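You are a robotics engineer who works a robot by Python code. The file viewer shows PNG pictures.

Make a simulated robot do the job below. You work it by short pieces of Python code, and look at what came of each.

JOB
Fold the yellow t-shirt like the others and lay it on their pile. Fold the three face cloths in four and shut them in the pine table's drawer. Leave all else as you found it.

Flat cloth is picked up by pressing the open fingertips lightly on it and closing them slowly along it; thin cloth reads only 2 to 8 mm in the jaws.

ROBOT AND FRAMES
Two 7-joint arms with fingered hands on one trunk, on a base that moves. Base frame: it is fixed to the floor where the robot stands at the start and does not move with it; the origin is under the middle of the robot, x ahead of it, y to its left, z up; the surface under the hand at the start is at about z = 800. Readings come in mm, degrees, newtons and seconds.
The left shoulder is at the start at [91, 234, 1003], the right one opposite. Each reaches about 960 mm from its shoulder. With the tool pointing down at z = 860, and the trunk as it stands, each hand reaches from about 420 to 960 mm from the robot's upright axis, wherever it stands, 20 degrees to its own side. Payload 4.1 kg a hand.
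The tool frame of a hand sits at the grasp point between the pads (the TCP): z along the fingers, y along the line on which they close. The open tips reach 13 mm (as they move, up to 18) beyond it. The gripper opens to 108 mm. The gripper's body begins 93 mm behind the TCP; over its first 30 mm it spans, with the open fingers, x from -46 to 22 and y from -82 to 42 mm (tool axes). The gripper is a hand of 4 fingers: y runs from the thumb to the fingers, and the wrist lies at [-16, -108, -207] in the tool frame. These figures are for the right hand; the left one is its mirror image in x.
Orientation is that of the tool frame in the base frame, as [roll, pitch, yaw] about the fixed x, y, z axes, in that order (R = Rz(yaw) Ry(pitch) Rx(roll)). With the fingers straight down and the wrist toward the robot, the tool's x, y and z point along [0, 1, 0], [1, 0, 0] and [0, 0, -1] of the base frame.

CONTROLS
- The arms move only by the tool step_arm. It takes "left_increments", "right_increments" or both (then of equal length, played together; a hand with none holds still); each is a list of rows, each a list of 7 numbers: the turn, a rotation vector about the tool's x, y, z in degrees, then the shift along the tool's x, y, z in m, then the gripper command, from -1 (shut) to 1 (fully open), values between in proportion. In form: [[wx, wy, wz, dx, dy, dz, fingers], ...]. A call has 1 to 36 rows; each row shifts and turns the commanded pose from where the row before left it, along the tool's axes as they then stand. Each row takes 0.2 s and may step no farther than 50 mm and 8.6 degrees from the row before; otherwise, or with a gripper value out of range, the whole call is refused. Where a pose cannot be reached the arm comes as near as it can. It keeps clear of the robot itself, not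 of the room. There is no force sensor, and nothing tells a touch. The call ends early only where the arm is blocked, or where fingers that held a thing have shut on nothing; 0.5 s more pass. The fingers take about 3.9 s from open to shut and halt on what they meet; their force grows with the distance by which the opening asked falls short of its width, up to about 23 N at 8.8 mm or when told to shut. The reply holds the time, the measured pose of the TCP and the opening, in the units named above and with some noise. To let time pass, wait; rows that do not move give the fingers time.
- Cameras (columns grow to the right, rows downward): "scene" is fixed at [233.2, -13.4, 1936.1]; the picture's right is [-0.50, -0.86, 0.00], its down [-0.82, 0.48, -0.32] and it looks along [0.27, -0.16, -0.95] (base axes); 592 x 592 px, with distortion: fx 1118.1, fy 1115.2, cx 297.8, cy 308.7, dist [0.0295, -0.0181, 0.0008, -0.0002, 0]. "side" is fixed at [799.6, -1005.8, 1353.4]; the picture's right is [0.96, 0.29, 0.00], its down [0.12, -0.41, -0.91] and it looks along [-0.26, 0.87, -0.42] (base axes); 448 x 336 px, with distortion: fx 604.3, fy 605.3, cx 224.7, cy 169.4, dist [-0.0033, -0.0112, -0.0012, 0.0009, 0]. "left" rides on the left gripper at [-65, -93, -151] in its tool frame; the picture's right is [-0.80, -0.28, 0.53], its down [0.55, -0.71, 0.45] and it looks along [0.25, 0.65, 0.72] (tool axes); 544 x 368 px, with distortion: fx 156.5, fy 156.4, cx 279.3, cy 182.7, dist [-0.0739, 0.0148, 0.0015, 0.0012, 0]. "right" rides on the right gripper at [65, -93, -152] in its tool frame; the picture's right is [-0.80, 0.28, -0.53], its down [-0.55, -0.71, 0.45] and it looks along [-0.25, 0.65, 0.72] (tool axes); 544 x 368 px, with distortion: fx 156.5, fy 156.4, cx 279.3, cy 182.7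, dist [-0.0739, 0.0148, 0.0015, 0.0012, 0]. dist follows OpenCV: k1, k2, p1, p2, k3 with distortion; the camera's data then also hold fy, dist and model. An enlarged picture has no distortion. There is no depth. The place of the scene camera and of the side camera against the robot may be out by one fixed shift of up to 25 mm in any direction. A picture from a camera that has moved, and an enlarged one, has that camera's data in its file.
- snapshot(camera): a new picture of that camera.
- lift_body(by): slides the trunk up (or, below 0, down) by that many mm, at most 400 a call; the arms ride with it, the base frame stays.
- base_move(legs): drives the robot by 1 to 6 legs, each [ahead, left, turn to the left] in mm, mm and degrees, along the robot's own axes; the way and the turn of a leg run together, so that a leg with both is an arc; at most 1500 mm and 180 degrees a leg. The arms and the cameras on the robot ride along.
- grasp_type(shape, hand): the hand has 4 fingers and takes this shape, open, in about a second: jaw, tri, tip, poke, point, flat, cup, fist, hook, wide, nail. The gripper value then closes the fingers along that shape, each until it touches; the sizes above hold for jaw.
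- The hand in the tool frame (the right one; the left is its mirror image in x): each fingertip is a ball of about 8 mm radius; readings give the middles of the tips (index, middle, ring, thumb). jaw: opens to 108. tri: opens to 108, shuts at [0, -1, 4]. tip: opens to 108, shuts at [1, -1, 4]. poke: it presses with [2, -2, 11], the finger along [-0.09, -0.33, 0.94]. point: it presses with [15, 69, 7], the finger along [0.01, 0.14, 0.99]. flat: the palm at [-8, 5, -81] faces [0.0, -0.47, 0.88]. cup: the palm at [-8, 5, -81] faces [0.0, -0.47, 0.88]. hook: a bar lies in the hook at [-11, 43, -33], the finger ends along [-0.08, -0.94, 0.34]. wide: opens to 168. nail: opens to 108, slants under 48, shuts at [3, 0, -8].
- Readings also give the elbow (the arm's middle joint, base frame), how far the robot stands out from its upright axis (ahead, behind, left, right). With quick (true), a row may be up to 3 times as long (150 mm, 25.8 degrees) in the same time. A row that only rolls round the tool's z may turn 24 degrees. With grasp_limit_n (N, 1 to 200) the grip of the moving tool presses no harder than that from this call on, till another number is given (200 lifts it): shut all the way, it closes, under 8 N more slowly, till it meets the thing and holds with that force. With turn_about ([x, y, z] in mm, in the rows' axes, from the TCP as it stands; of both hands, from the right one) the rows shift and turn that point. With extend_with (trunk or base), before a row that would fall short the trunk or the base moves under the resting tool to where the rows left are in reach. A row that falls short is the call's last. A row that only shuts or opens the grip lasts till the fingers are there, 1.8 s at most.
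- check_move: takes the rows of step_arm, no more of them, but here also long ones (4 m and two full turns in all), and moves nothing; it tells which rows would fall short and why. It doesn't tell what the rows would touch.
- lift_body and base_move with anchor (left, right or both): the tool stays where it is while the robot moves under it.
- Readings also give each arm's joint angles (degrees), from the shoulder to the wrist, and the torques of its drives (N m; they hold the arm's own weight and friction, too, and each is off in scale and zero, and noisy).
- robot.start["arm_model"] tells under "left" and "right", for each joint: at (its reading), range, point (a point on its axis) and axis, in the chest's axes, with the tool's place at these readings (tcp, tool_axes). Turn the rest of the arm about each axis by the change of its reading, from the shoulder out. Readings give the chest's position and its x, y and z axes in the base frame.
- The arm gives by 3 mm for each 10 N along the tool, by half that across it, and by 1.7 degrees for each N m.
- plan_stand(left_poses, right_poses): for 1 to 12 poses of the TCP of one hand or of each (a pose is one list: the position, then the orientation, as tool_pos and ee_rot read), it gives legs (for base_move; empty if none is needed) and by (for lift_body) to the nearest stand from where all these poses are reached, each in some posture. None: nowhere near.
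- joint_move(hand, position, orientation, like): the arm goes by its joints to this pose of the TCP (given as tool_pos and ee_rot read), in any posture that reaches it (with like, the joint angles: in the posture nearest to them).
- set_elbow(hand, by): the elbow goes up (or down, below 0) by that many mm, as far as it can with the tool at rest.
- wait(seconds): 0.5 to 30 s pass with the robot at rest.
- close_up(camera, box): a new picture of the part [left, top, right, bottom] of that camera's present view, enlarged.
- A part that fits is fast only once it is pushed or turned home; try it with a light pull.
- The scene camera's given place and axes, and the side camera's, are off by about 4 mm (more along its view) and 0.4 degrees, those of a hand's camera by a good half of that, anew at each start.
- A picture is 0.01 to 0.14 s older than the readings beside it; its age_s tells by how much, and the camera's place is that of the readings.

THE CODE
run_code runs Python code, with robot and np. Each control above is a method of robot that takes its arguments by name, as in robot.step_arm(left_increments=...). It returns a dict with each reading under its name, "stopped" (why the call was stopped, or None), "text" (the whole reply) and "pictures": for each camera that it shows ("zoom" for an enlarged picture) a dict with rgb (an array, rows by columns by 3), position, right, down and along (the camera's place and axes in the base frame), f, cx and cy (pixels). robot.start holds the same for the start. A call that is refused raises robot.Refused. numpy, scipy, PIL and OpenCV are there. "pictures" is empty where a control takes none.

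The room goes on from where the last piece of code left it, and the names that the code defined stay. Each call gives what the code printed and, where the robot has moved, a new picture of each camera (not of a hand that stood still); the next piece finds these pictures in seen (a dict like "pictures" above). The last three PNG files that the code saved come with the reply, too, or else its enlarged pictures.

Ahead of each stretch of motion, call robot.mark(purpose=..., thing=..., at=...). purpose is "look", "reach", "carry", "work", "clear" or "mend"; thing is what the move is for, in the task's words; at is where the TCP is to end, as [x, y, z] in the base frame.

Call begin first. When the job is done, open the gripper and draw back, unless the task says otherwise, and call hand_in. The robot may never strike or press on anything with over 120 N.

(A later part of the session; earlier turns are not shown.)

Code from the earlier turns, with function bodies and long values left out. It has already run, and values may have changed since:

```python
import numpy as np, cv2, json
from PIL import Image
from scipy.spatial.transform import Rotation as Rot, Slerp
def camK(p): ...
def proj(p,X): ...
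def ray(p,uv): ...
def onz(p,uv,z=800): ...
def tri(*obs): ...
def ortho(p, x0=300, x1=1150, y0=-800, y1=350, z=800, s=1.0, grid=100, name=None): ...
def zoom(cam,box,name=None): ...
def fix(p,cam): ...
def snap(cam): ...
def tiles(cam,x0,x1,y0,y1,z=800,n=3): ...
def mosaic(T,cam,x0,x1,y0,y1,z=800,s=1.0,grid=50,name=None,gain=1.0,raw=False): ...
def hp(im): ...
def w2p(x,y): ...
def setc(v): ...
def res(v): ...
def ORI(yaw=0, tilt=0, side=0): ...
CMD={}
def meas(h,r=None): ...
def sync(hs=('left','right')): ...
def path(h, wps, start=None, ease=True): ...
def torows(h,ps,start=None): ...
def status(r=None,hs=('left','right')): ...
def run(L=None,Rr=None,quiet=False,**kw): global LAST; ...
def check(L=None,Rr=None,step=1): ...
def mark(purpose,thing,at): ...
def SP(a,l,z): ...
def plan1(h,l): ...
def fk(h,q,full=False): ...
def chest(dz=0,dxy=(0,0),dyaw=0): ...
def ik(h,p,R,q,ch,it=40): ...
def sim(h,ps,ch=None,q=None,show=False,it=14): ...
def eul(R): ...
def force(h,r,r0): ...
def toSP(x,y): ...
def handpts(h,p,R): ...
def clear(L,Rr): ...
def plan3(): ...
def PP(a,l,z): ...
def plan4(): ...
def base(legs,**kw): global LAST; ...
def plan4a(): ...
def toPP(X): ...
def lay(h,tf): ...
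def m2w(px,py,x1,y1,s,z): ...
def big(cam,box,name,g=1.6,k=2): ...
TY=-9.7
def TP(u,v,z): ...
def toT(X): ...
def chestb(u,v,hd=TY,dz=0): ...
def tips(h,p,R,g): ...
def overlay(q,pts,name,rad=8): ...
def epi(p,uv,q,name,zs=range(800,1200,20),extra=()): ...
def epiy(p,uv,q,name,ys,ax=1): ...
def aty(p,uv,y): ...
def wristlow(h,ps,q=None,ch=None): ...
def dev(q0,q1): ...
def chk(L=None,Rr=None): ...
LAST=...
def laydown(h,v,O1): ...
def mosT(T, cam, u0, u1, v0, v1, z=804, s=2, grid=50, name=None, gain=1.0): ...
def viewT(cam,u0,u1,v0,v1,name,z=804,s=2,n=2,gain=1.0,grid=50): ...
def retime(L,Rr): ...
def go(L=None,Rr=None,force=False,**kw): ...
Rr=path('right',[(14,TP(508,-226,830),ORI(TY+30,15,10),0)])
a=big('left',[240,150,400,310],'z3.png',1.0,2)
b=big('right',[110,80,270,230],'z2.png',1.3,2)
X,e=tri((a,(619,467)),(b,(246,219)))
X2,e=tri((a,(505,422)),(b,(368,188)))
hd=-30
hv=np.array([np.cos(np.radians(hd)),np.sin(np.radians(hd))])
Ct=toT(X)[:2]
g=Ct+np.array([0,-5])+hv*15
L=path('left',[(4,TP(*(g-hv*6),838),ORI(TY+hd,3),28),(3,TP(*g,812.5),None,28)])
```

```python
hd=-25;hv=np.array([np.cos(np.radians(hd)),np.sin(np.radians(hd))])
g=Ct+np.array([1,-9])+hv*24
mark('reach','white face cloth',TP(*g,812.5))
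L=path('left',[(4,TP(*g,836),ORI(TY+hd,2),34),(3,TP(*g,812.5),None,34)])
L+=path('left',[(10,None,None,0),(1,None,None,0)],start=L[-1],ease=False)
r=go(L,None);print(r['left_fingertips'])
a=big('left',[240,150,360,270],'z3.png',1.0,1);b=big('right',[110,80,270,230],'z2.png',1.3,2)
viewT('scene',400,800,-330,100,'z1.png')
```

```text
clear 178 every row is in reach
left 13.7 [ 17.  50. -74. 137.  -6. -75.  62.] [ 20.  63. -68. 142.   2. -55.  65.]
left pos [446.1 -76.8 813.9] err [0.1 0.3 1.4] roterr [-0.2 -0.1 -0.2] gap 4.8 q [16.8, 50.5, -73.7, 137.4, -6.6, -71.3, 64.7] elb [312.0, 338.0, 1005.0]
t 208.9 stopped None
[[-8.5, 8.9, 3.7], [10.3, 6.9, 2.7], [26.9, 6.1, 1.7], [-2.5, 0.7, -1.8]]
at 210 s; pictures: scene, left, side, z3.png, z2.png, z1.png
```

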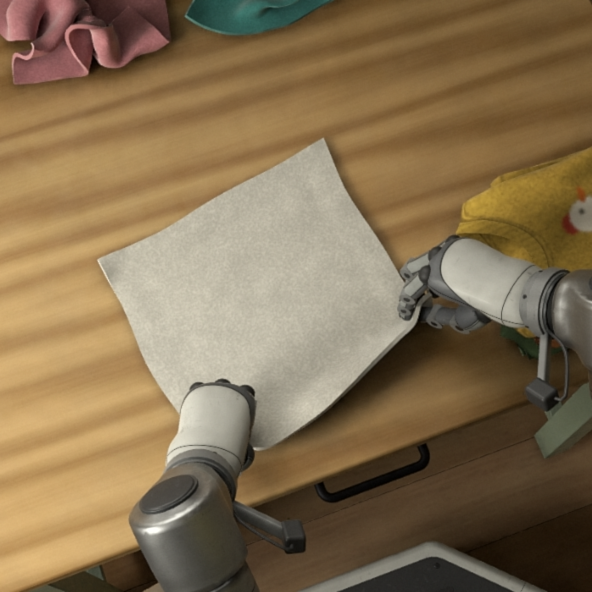

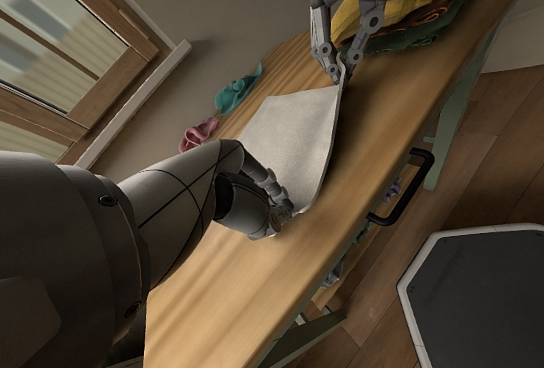

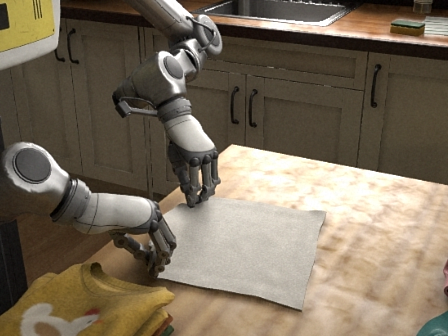

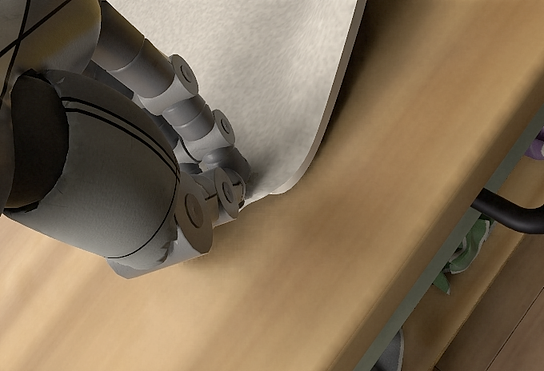

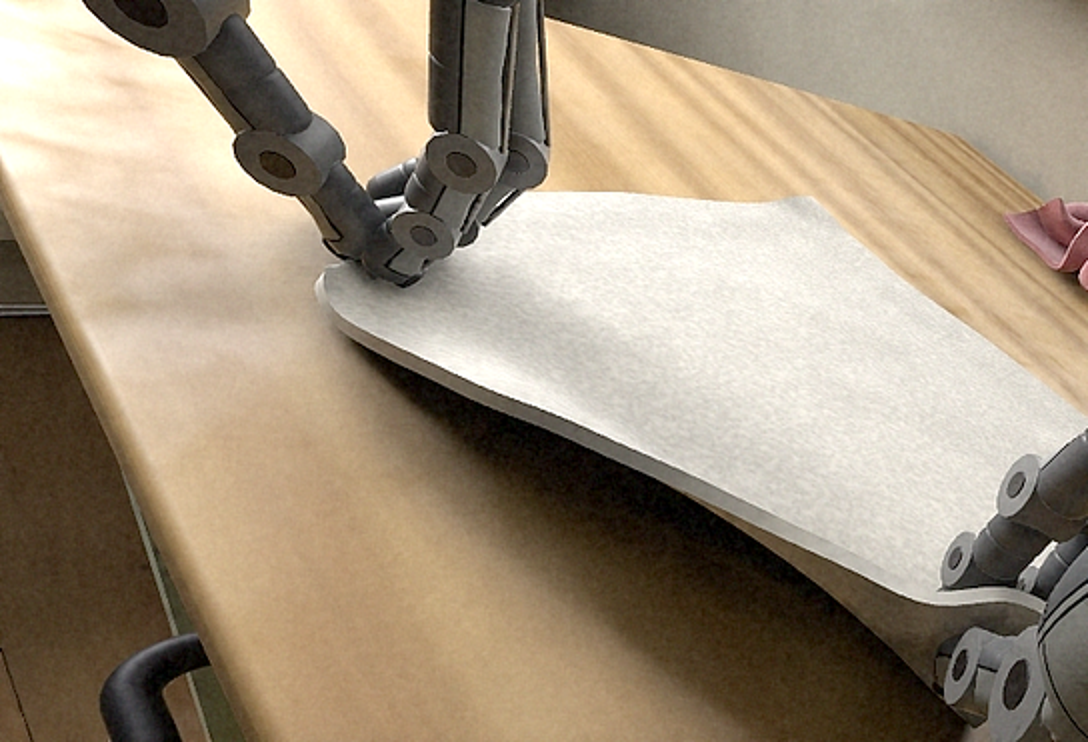

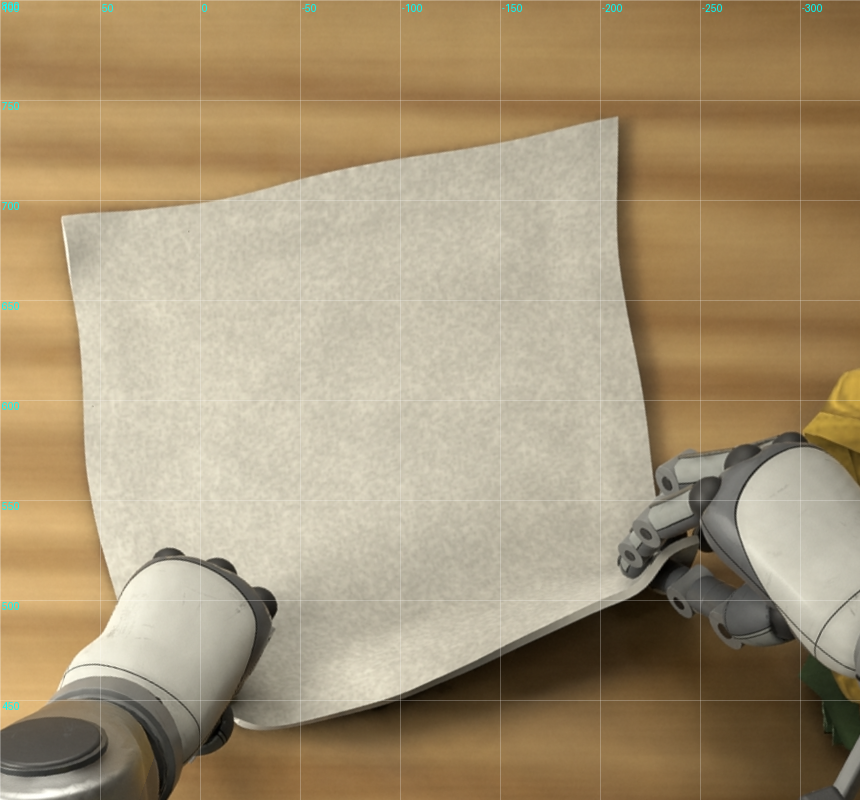

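```python
a=big('left',[265,185,325,245],'z3.png',1.0,2);b=big('right',[140,105,210,160],'z2.png',1.3,2);c=big('side',[165,175,240,230],'z1.png',1.0,2)
```

```text
at 210 s; pictures: z3.png, z2.png, z1.png
```

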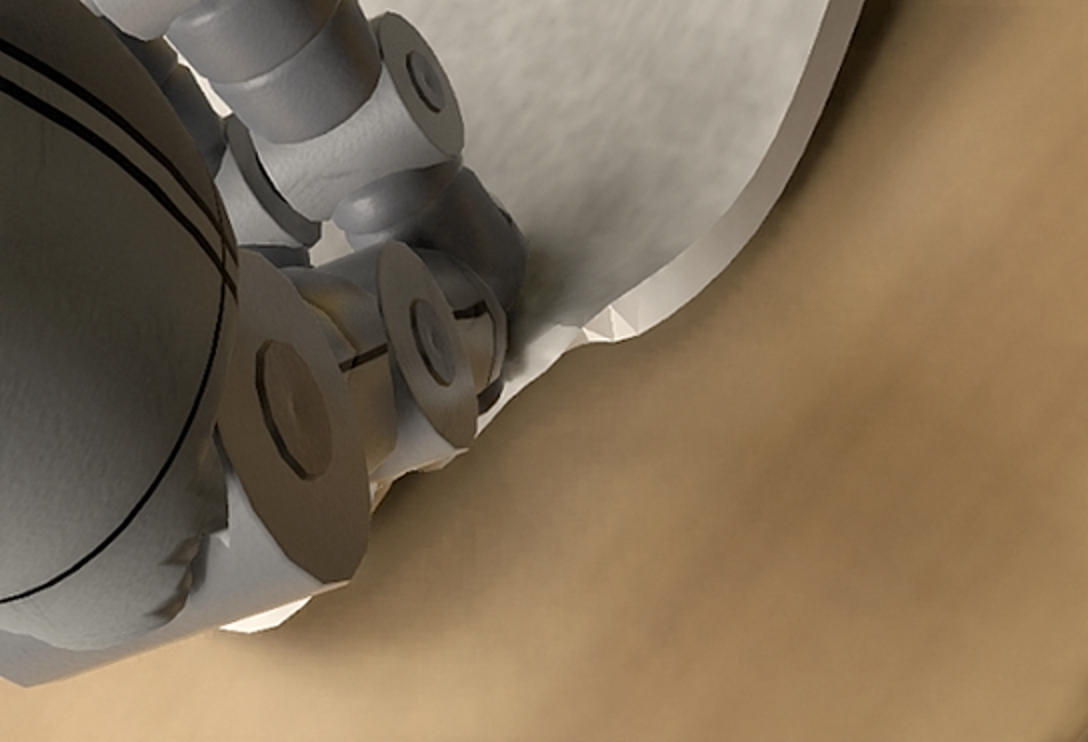

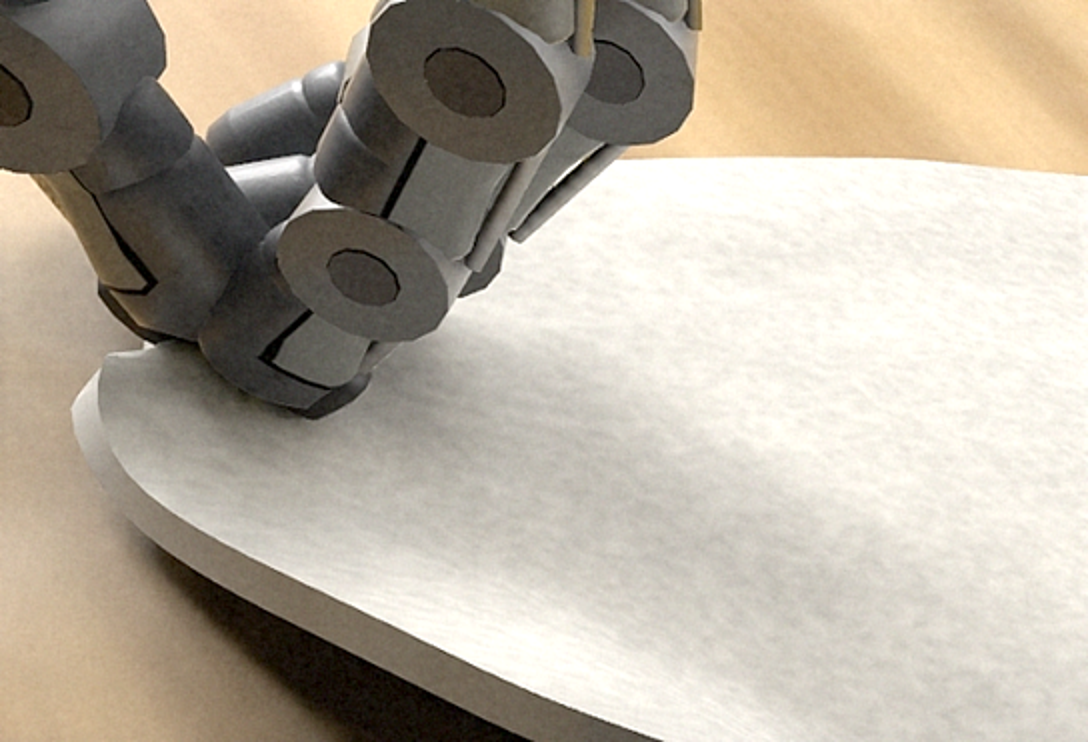

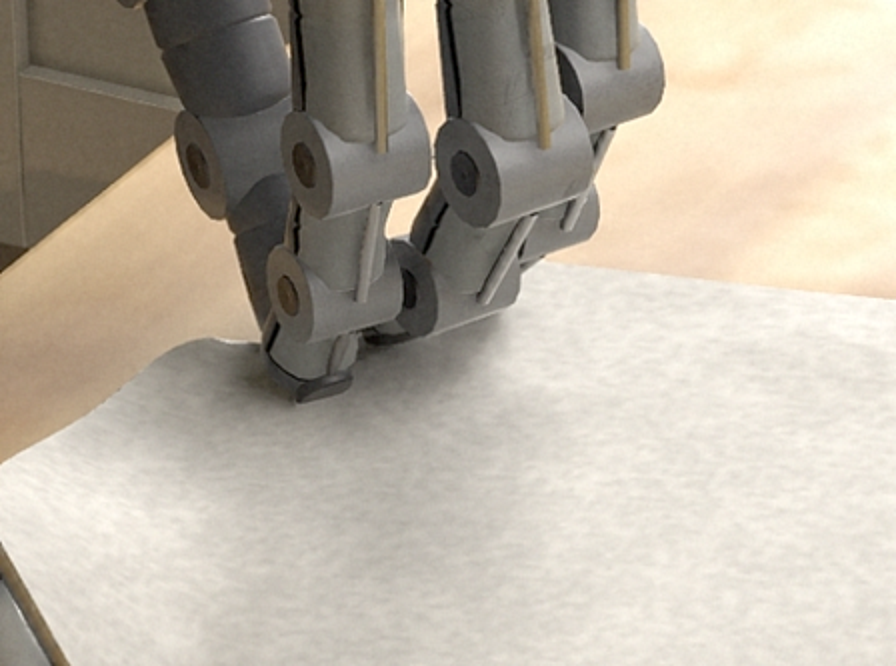

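```python
mark('mend','white face cloth',TP(*g,835))
L=path('left',[(8,None,None,36)],ease=False)
L+=path('left',[(3,TP(*(g+hv*8),836),None,36)],start=L[-1])
r=go(L,None)
a=big('left',[240,150,360,270],'z3.png',1.0,2);b=big('right',[110,80,230,180],'z2.png',1.3,2)
```

```text
clear 174 every row is in reach
left 0.0 [ 17.  50. -74. 137.  -6. -75.  64.] [ 20.  50. -73. 140.  -3. -72.  65.]
left pos [452.1 -81.5 835.7] err [-0.5  0.2 -0.3] roterr [-0.  -0.  -0.2] gap 34.7 q [19.8, 50.6, -73.4, 140.3, -3.4, -75.0, 64.9] elb [330.0, 333.0, 1010.0]
t 212.5 stopped None
at 213 s; pictures: scene, left, side, z3.png, z2.png
```

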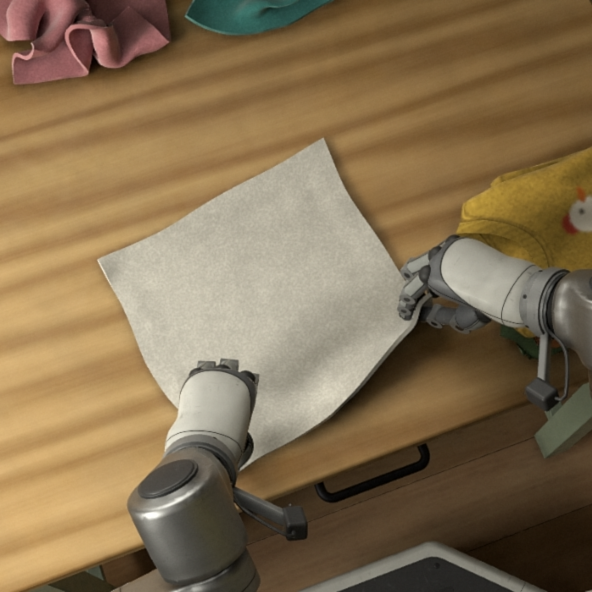

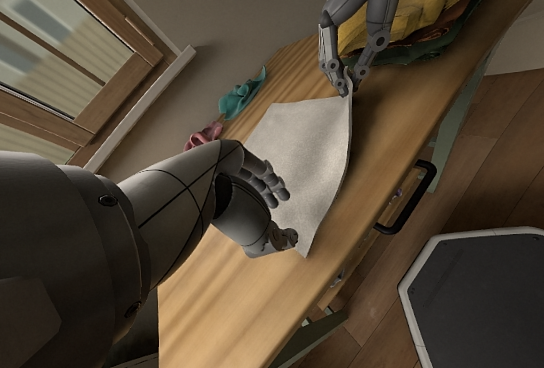

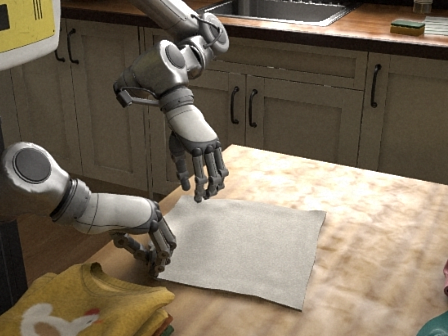

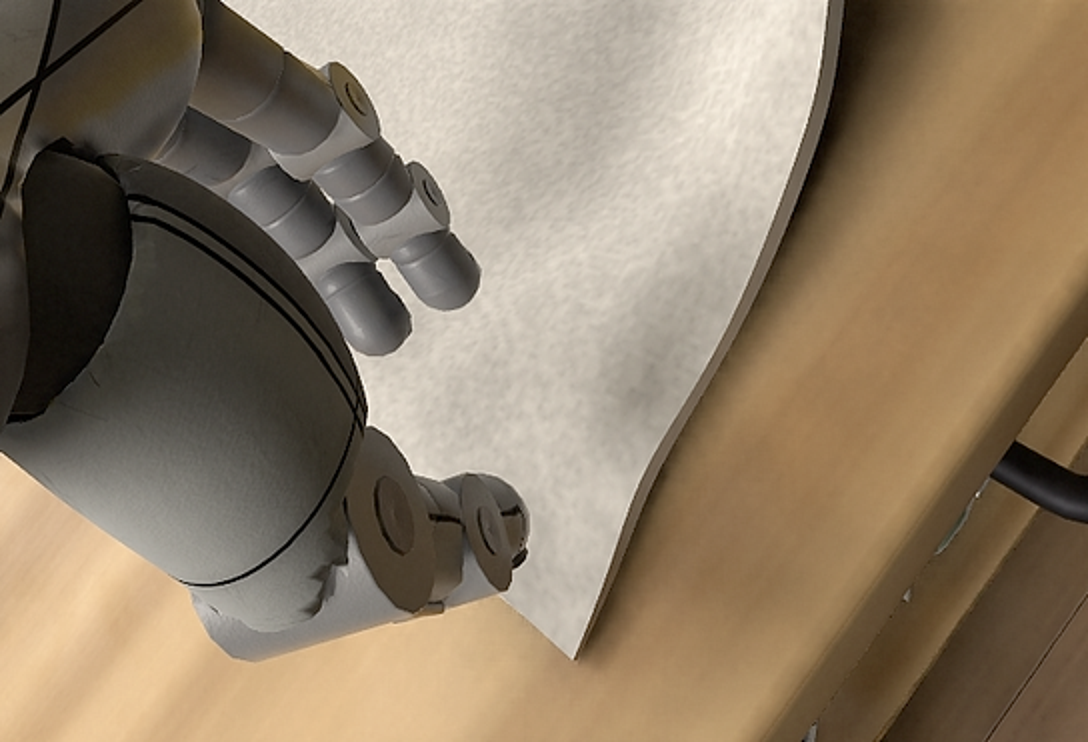

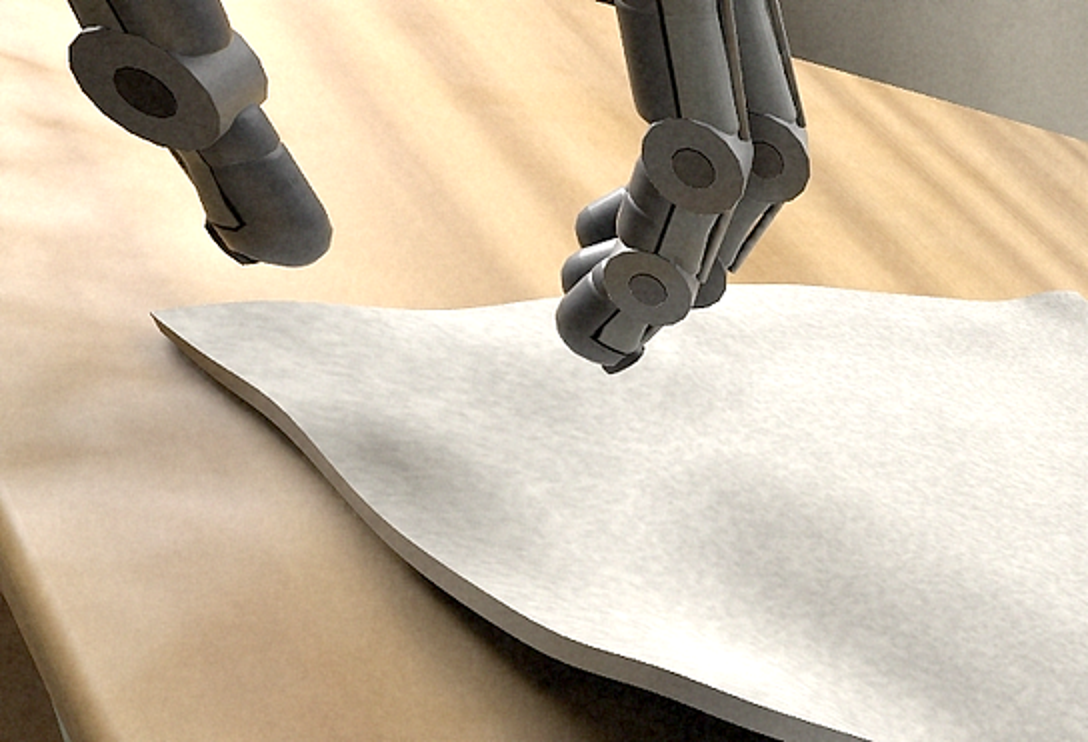

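```python
X,e=tri((a,(577,658)),(b,(150,314)));Ct=toT(X)[:2];print(toT(X),e)
hd=-28;hv=np.array([np.cos(np.radians(hd)),np.sin(np.radians(hd))])
g=Ct+np.array([17,-12])+hv*27
print(g,[toT(x) for x in tips('left',TP(*g,812.5),ORI(TY+hd,2),38)])
L=path('left',[(2,TP(*g,828),ORI(TY+hd,2),38),(2,TP(*g,812),None,38)])
L+=path('left',[(12,None,None,0),(1,None,None,0)],start=L[-1],ease=False)
r=go(L,None);print(r['left_fingertips'])
a=big('left',[255,175,335,255],'z3.png',1.0,1);b=big('right',[130,90,230,170],'z2.png',1.3,2)
```

```text
[418.5  18.  804.3] [0.1, 0.1]
[459.33958501  -6.6757322 ] [array([479.3, -26.9, 809.4]), array([488. , -10.6, 809.4]), array([495.8,   4.5, 813.4]), array([436.3,   7.3, 809. ])]
clear 170 every row is in reach
left 0.0 [ 19.  50. -74. 136.  -4. -74.  63.] [ 20.  51. -74. 139.  -2. -69.  64.]
left pos [451.1 -84.3 814. ] err [-0.5 -0.3  2. ] roterr [-0.1 -0.   0. ] gap 4.8 q [18.8, 50.6, -74.1, 136.9, -4.2, -69.6, 63.0] elb [324.0, 335.0, 1008.0]
t 217.3 stopped None
[[-9.3, 9.8, 4.4], [11.6, 5.0, 0.8], [26.4, 6.8, -0.8], [-3.8, 4.4, -2.0]]
at 218 s; pictures: scene, left, side, z3.png, z2.png
```

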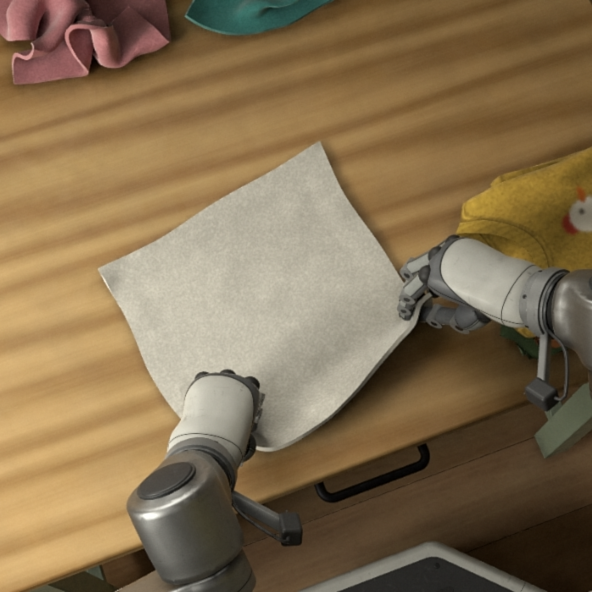

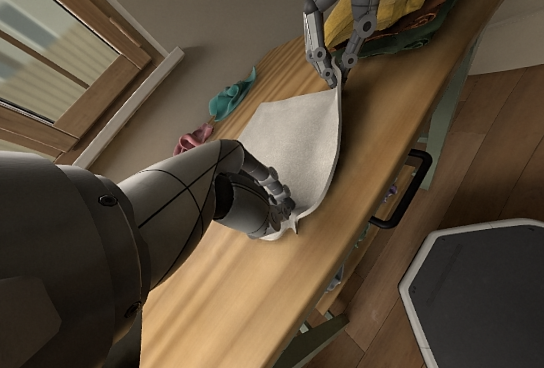

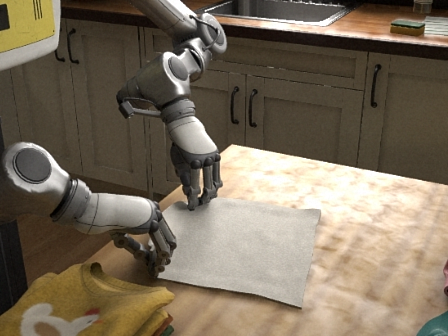

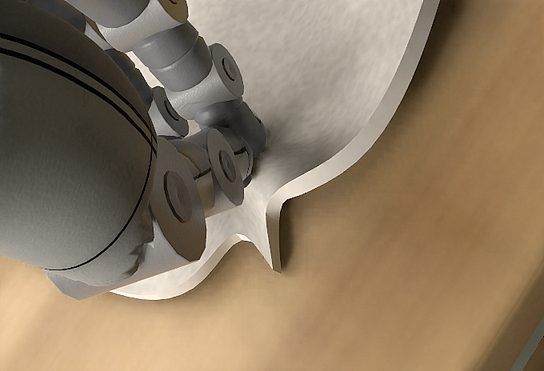

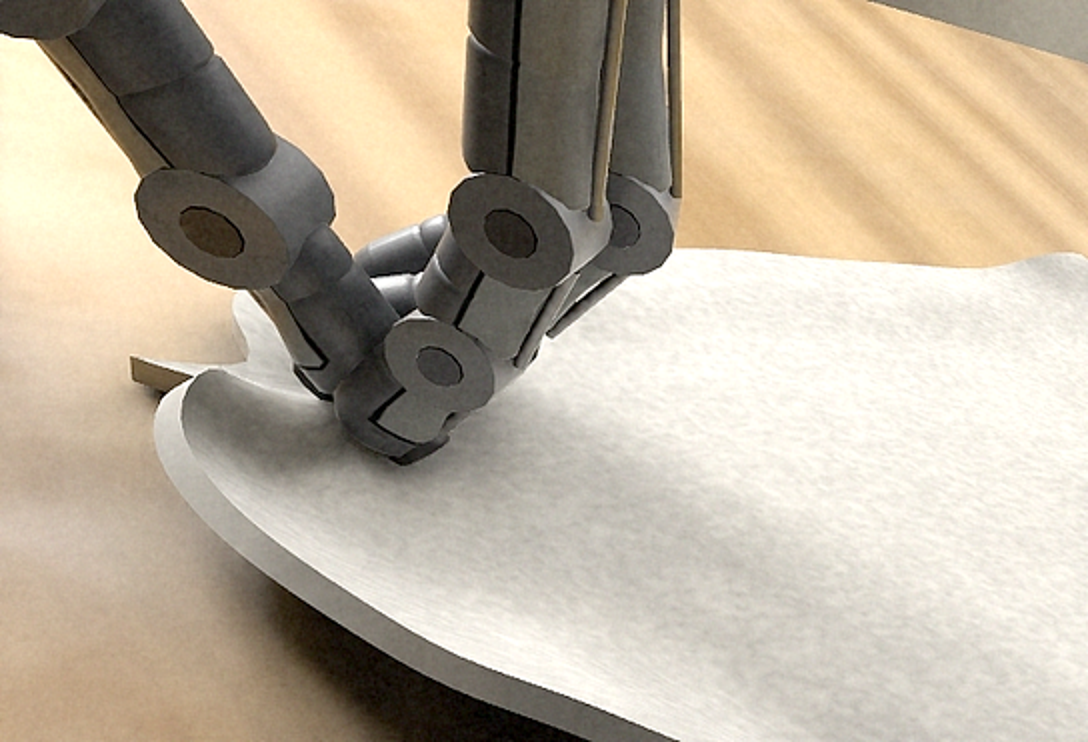

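```python
L=path('left',[(8,None,None,42)],ease=False)
L+=path('left',[(3,TP(*g,838),ORI(TY-18,2),44)],start=L[-1])
r=go(L,None)
a=big('left',[240,150,360,270],'z3.png',1.0,2);b=big('right',[110,80,230,180],'z2.png',1.3,2)
viewT('scene',400,800,-330,100,'z1.png')
for hd in (0,10):
    L=path('left',[(5,TP(462,0,830),ORI(TY+hd,2),44),(2,TP(462,0,812),None,44),(6,TP(520,10,900),ORI(TY+hd,-8),0)])
    print(hd,sim('left',L),chk(L))
```

```text
clear 170 every row is in reach
left 0.0 [ 18.  47. -74. 136.  -6. -82.  63.] [ 19.  50. -72. 140.  -4. -69.  68.]
left pos [451.2 -83.2 837.7] err [-0.4  0.8 -0.3] roterr [ 0.  -0.1  0.1] gap 40.9 q [18.2, 46.8, -72.7, 140.3, -6.6, -82.4, 68.8] elb [321.0, 317.0, 990.0]
t 221.1 stopped None
0 (np.float64(0.0), array([  13.,   37.,  -72.,  134.,  -14., -106.,   70.]), array([ 27.,  46., -54., 140.,  18., -84.,  77.]), np.float64(8.0)) every row is in reach
10 (np.float64(11.9), array([  10.,   29.,  -72.,  132.,  -18., -113.,   70.]), array([ 24.,  45., -51., 140.,  12., -85.,  80.]), np.float64(7.0)) every row is in reach
at 221 s; pictures: scene, left, side, z3.png, z2.png, z1.png
```

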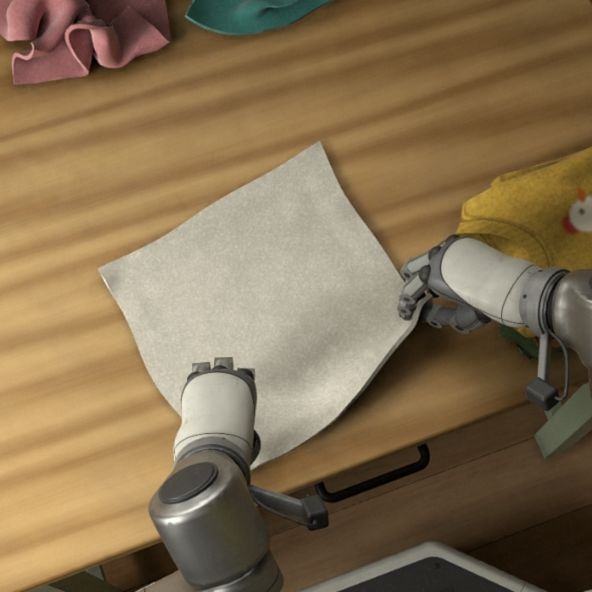

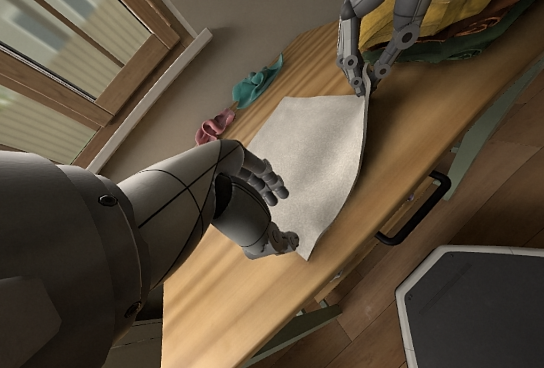

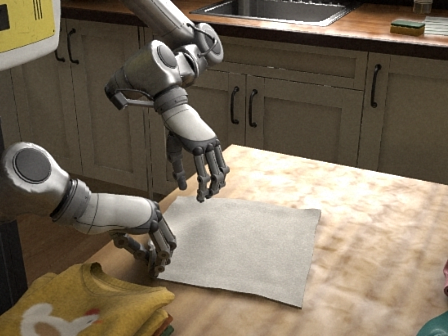

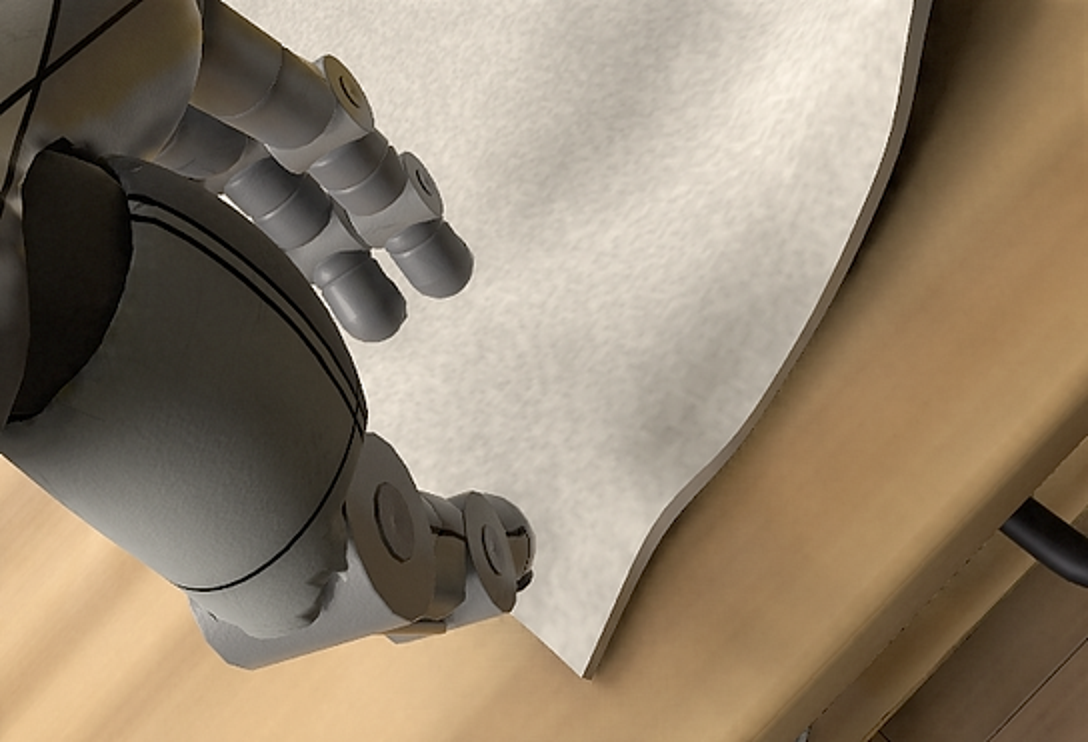

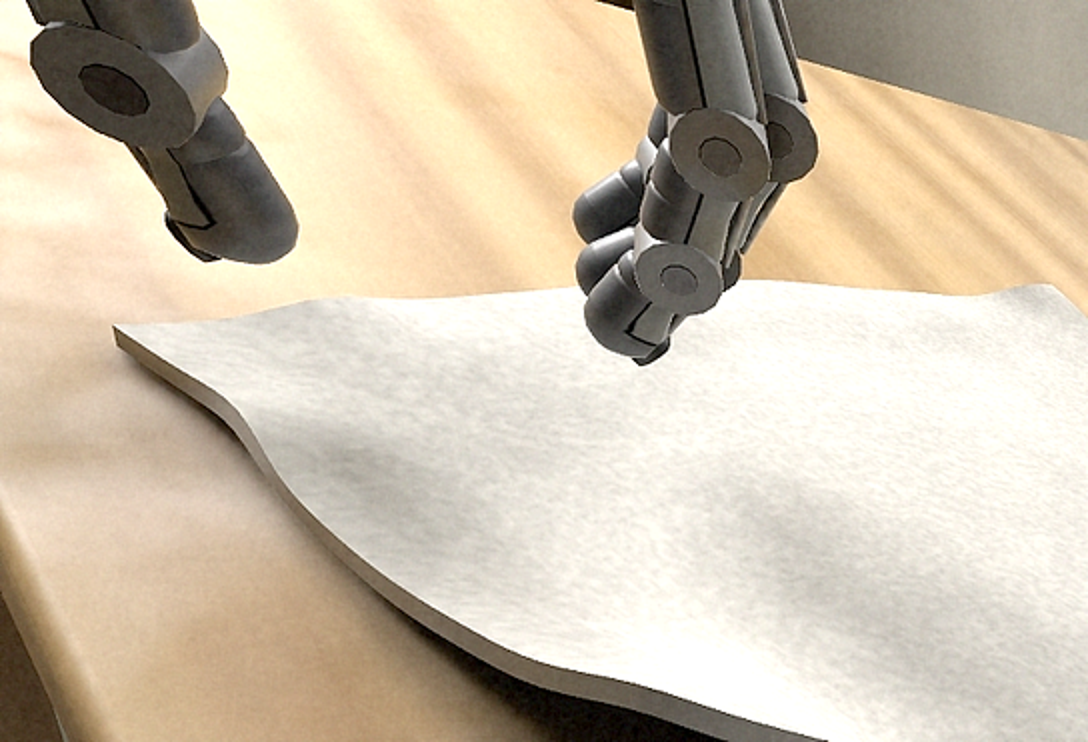

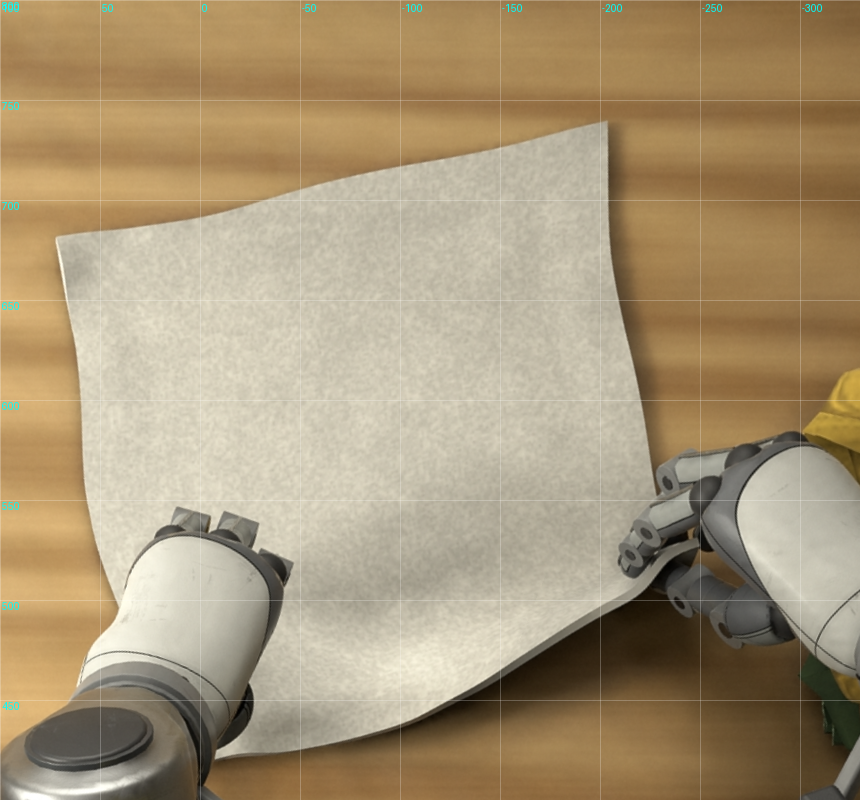

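```python
status()
import inspect
```

```text
left pos [451.2 -83.2 837.7] err [-0.4  0.8 -0.3] roterr [ 0.  -0.1  0.1] gap 40.9 q [18.2, 46.8, -72.7, 140.3, -6.6, -82.4, 68.8] elb [321.0, 317.0, 990.0]
right pos [ 463.1 -308.3  830. ] err [0.4 0.1 0. ] roterr [-0.2 -0.1 -0.2] gap 0.0 q [18.4, 54.3, -69.7, 129.2, -9.1, -43.8, 69.7] elb [139.0, -685.0, 1026.0]
t 221.1 stopped None
at 221 s; pictures: none, as the robot has not moved
```

```python
Image.fromarray(snap('scene')['rgb']).resize((1184,1184),Image.BICUBIC).save('a.png')
T=viewT('scene',370,800,-300,200,'b.png')
p=snap('left');Image.fromarray(p['rgb']).resize((1088,736),Image.BICUBIC).save('c.png')
```

```text
at 221 s; pictures: a.png, b.png, c.png
```

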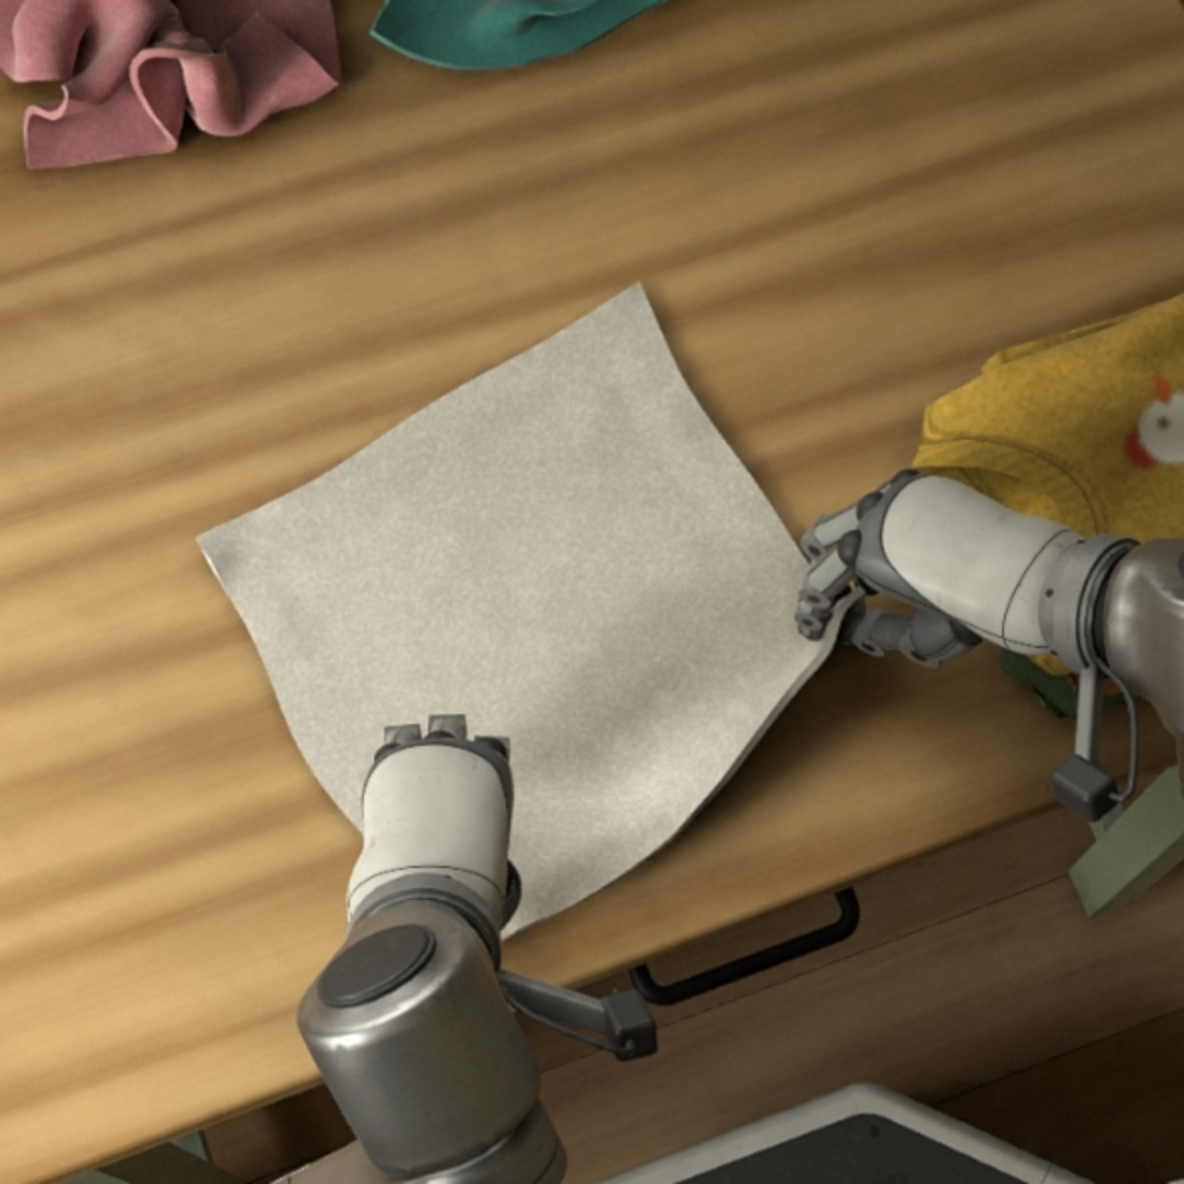

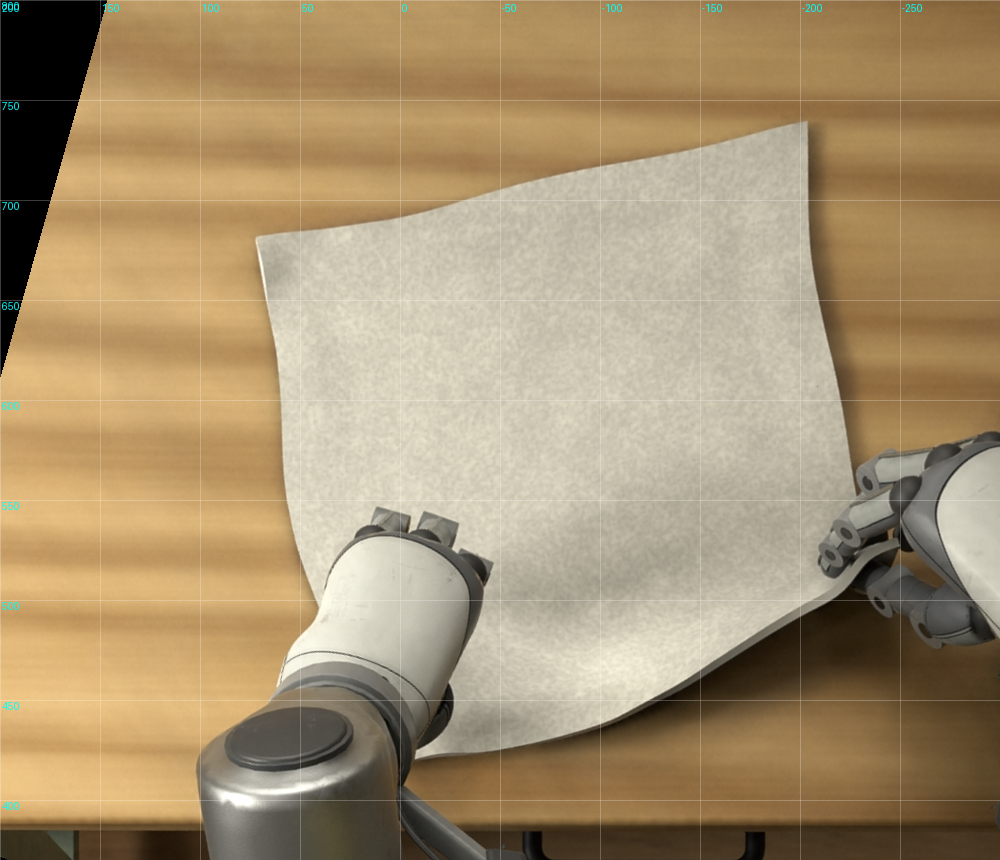

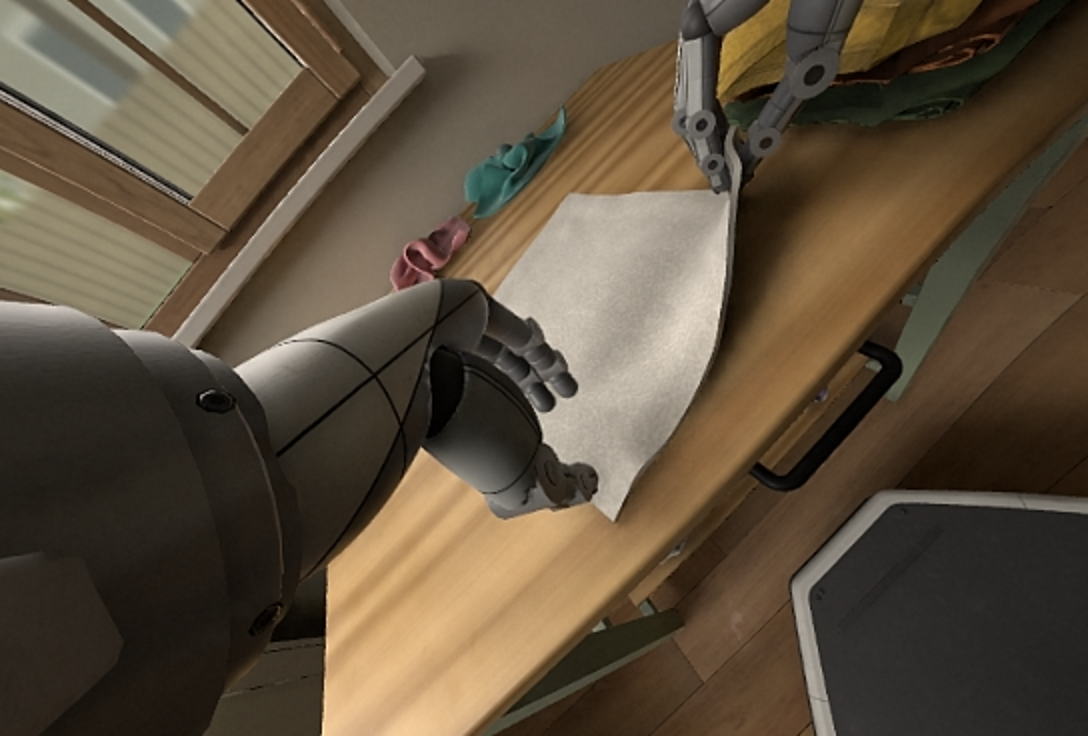

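```python
q=big('left',[240,180,380,290],'a.png',g=1.2,k=2)
print(q['rgb'].shape)
s=big('side',[40,130,240,250],'b.png',g=1.3,k=2)
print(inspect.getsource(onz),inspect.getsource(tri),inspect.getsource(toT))
```

```text
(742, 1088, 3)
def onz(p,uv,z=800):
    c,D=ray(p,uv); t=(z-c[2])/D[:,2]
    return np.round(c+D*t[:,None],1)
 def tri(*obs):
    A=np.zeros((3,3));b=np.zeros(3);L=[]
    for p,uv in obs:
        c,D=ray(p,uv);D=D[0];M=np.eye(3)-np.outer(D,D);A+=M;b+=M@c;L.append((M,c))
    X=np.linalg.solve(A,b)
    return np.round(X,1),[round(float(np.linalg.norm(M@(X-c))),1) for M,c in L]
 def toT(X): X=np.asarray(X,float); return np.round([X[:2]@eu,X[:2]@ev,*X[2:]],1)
at 221 s; pictures: a.png, b.png
```

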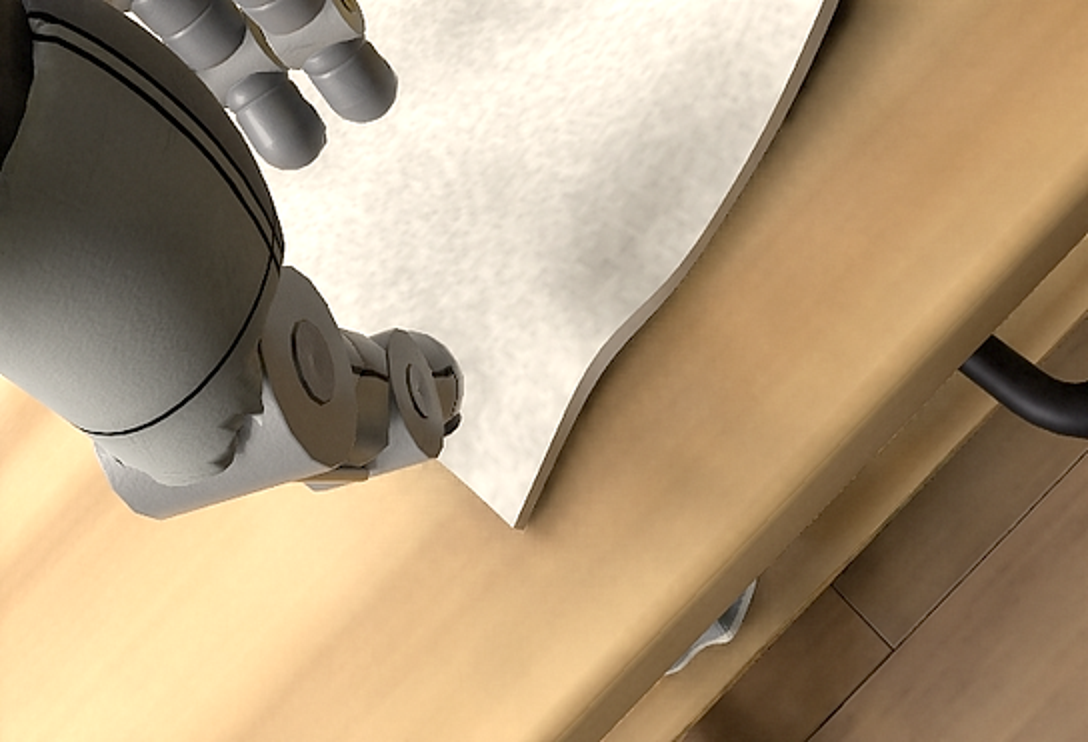

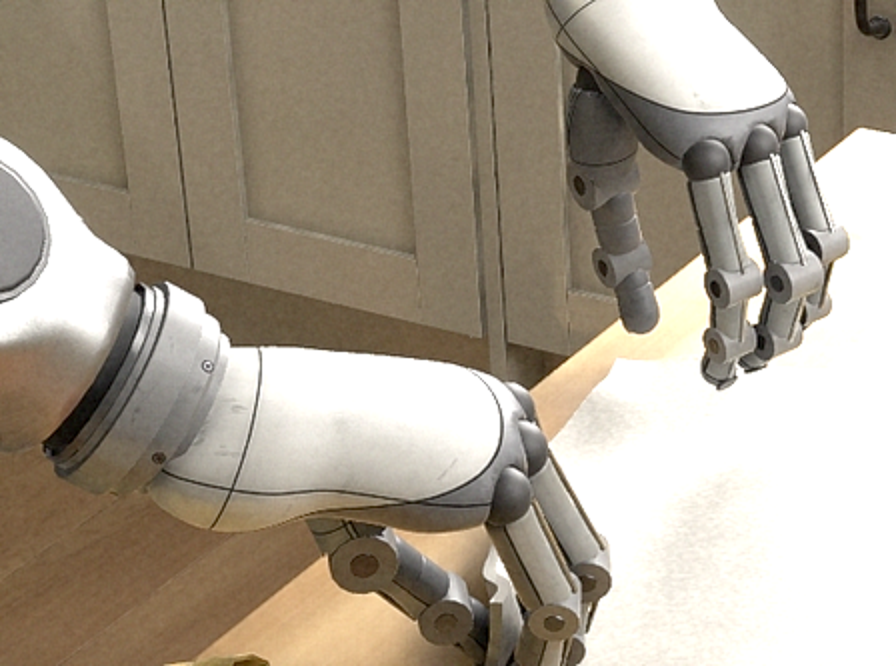

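```python
for uv in [(514,526),(440,460),(567,405),(605,345),(700,245),(825,0)]:
    print(uv,toT(onz(q,uv,804)[0]))
X,e=tri((q,(514,526)),(s,(615,359)));print(toT(X),e)
print(toT(CMD['left'][0]),toT(CMD['right'][0]))
print(LAST.keys())
```

```text
(514, 526) [413.   12.6 804. ]
(440, 460) [431.   16.6 804. ]
(567, 405) [420.8  -8.5 804. ]
(605, 345) [423.1 -21.  804. ]
(700, 245) [423. -46. 804.]
(825, 0) [437.4 -96.7 804. ]
[412.4  12.2 805.7] [0.0, 0.0]
[459.3  -6.7 838. ] [ 508. -226.  830.]
dict_keys(['stopped', 'text', 'time', 'left_tool_pos', 'left_ee_rot', 'left_finger_gap', 'left_shape', 'left_fingertips', 'left_joint angles', 'left_joint torques', 'left_elbow', 'right_tool_pos', 'right_ee_rot', 'right_finger_gap', 'right_shape', 'right_fingertips', 'right_joint angles', 'right_joint torques', 'right_elbow', "left joints allow a turn about the tool's z of", 'trunk travel left (down, up)', 'robot x, y, heading', 'stands out', 'chest position', 'chest axes', 'pictures'])
at 221 s; pictures: none, as the robot has not moved
```

```python
p,R=meas('left')
print(np.round(R.inv().apply(np.array(LAST['left_fingertips'])-p),1))
p2,R2=meas('right')
print(np.round(R2.inv().apply(np.array(LAST['right_fingertips'])-p2),1))
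Rg=ORI(TY+14,2)
L=path('left',[(3,TP(458,2,826),ORI(TY+8,2),46),(3,TP(458,2,812.5),Rg,46)])
print(chk(L,None),sim('left',L))
print([toT(t) for t in tips('left',TP(458,2,812.5),Rg,44)])
```

```text
[[-115.1 -490.1  816.5]
 [-106.8 -473.2  816.4]
 [ -98.2 -457.8  820.9]
 [-163.  -452.7  817.9]]
[[ 326.6 -517.   781.6]
 [ 333.3 -537.9  778.3]
 [ 334.  -555.7  778.4]
 [ 319.2 -530.2  781.7]]
every row is in reach (np.float64(0.0), array([   9.,   31.,  -72.,  132.,  -19., -103.,   72.]), array([ 17.,  44., -67., 139.,  -8., -87.,  82.]), np.float64(9.0))
[array([489.3,   1. , 809.5]), array([484.8,  19. , 809.5]), array([480.6,  35.5, 813.5]), array([428.6,  -3.8, 808.9])]
at 221 s; pictures: scene, side
```

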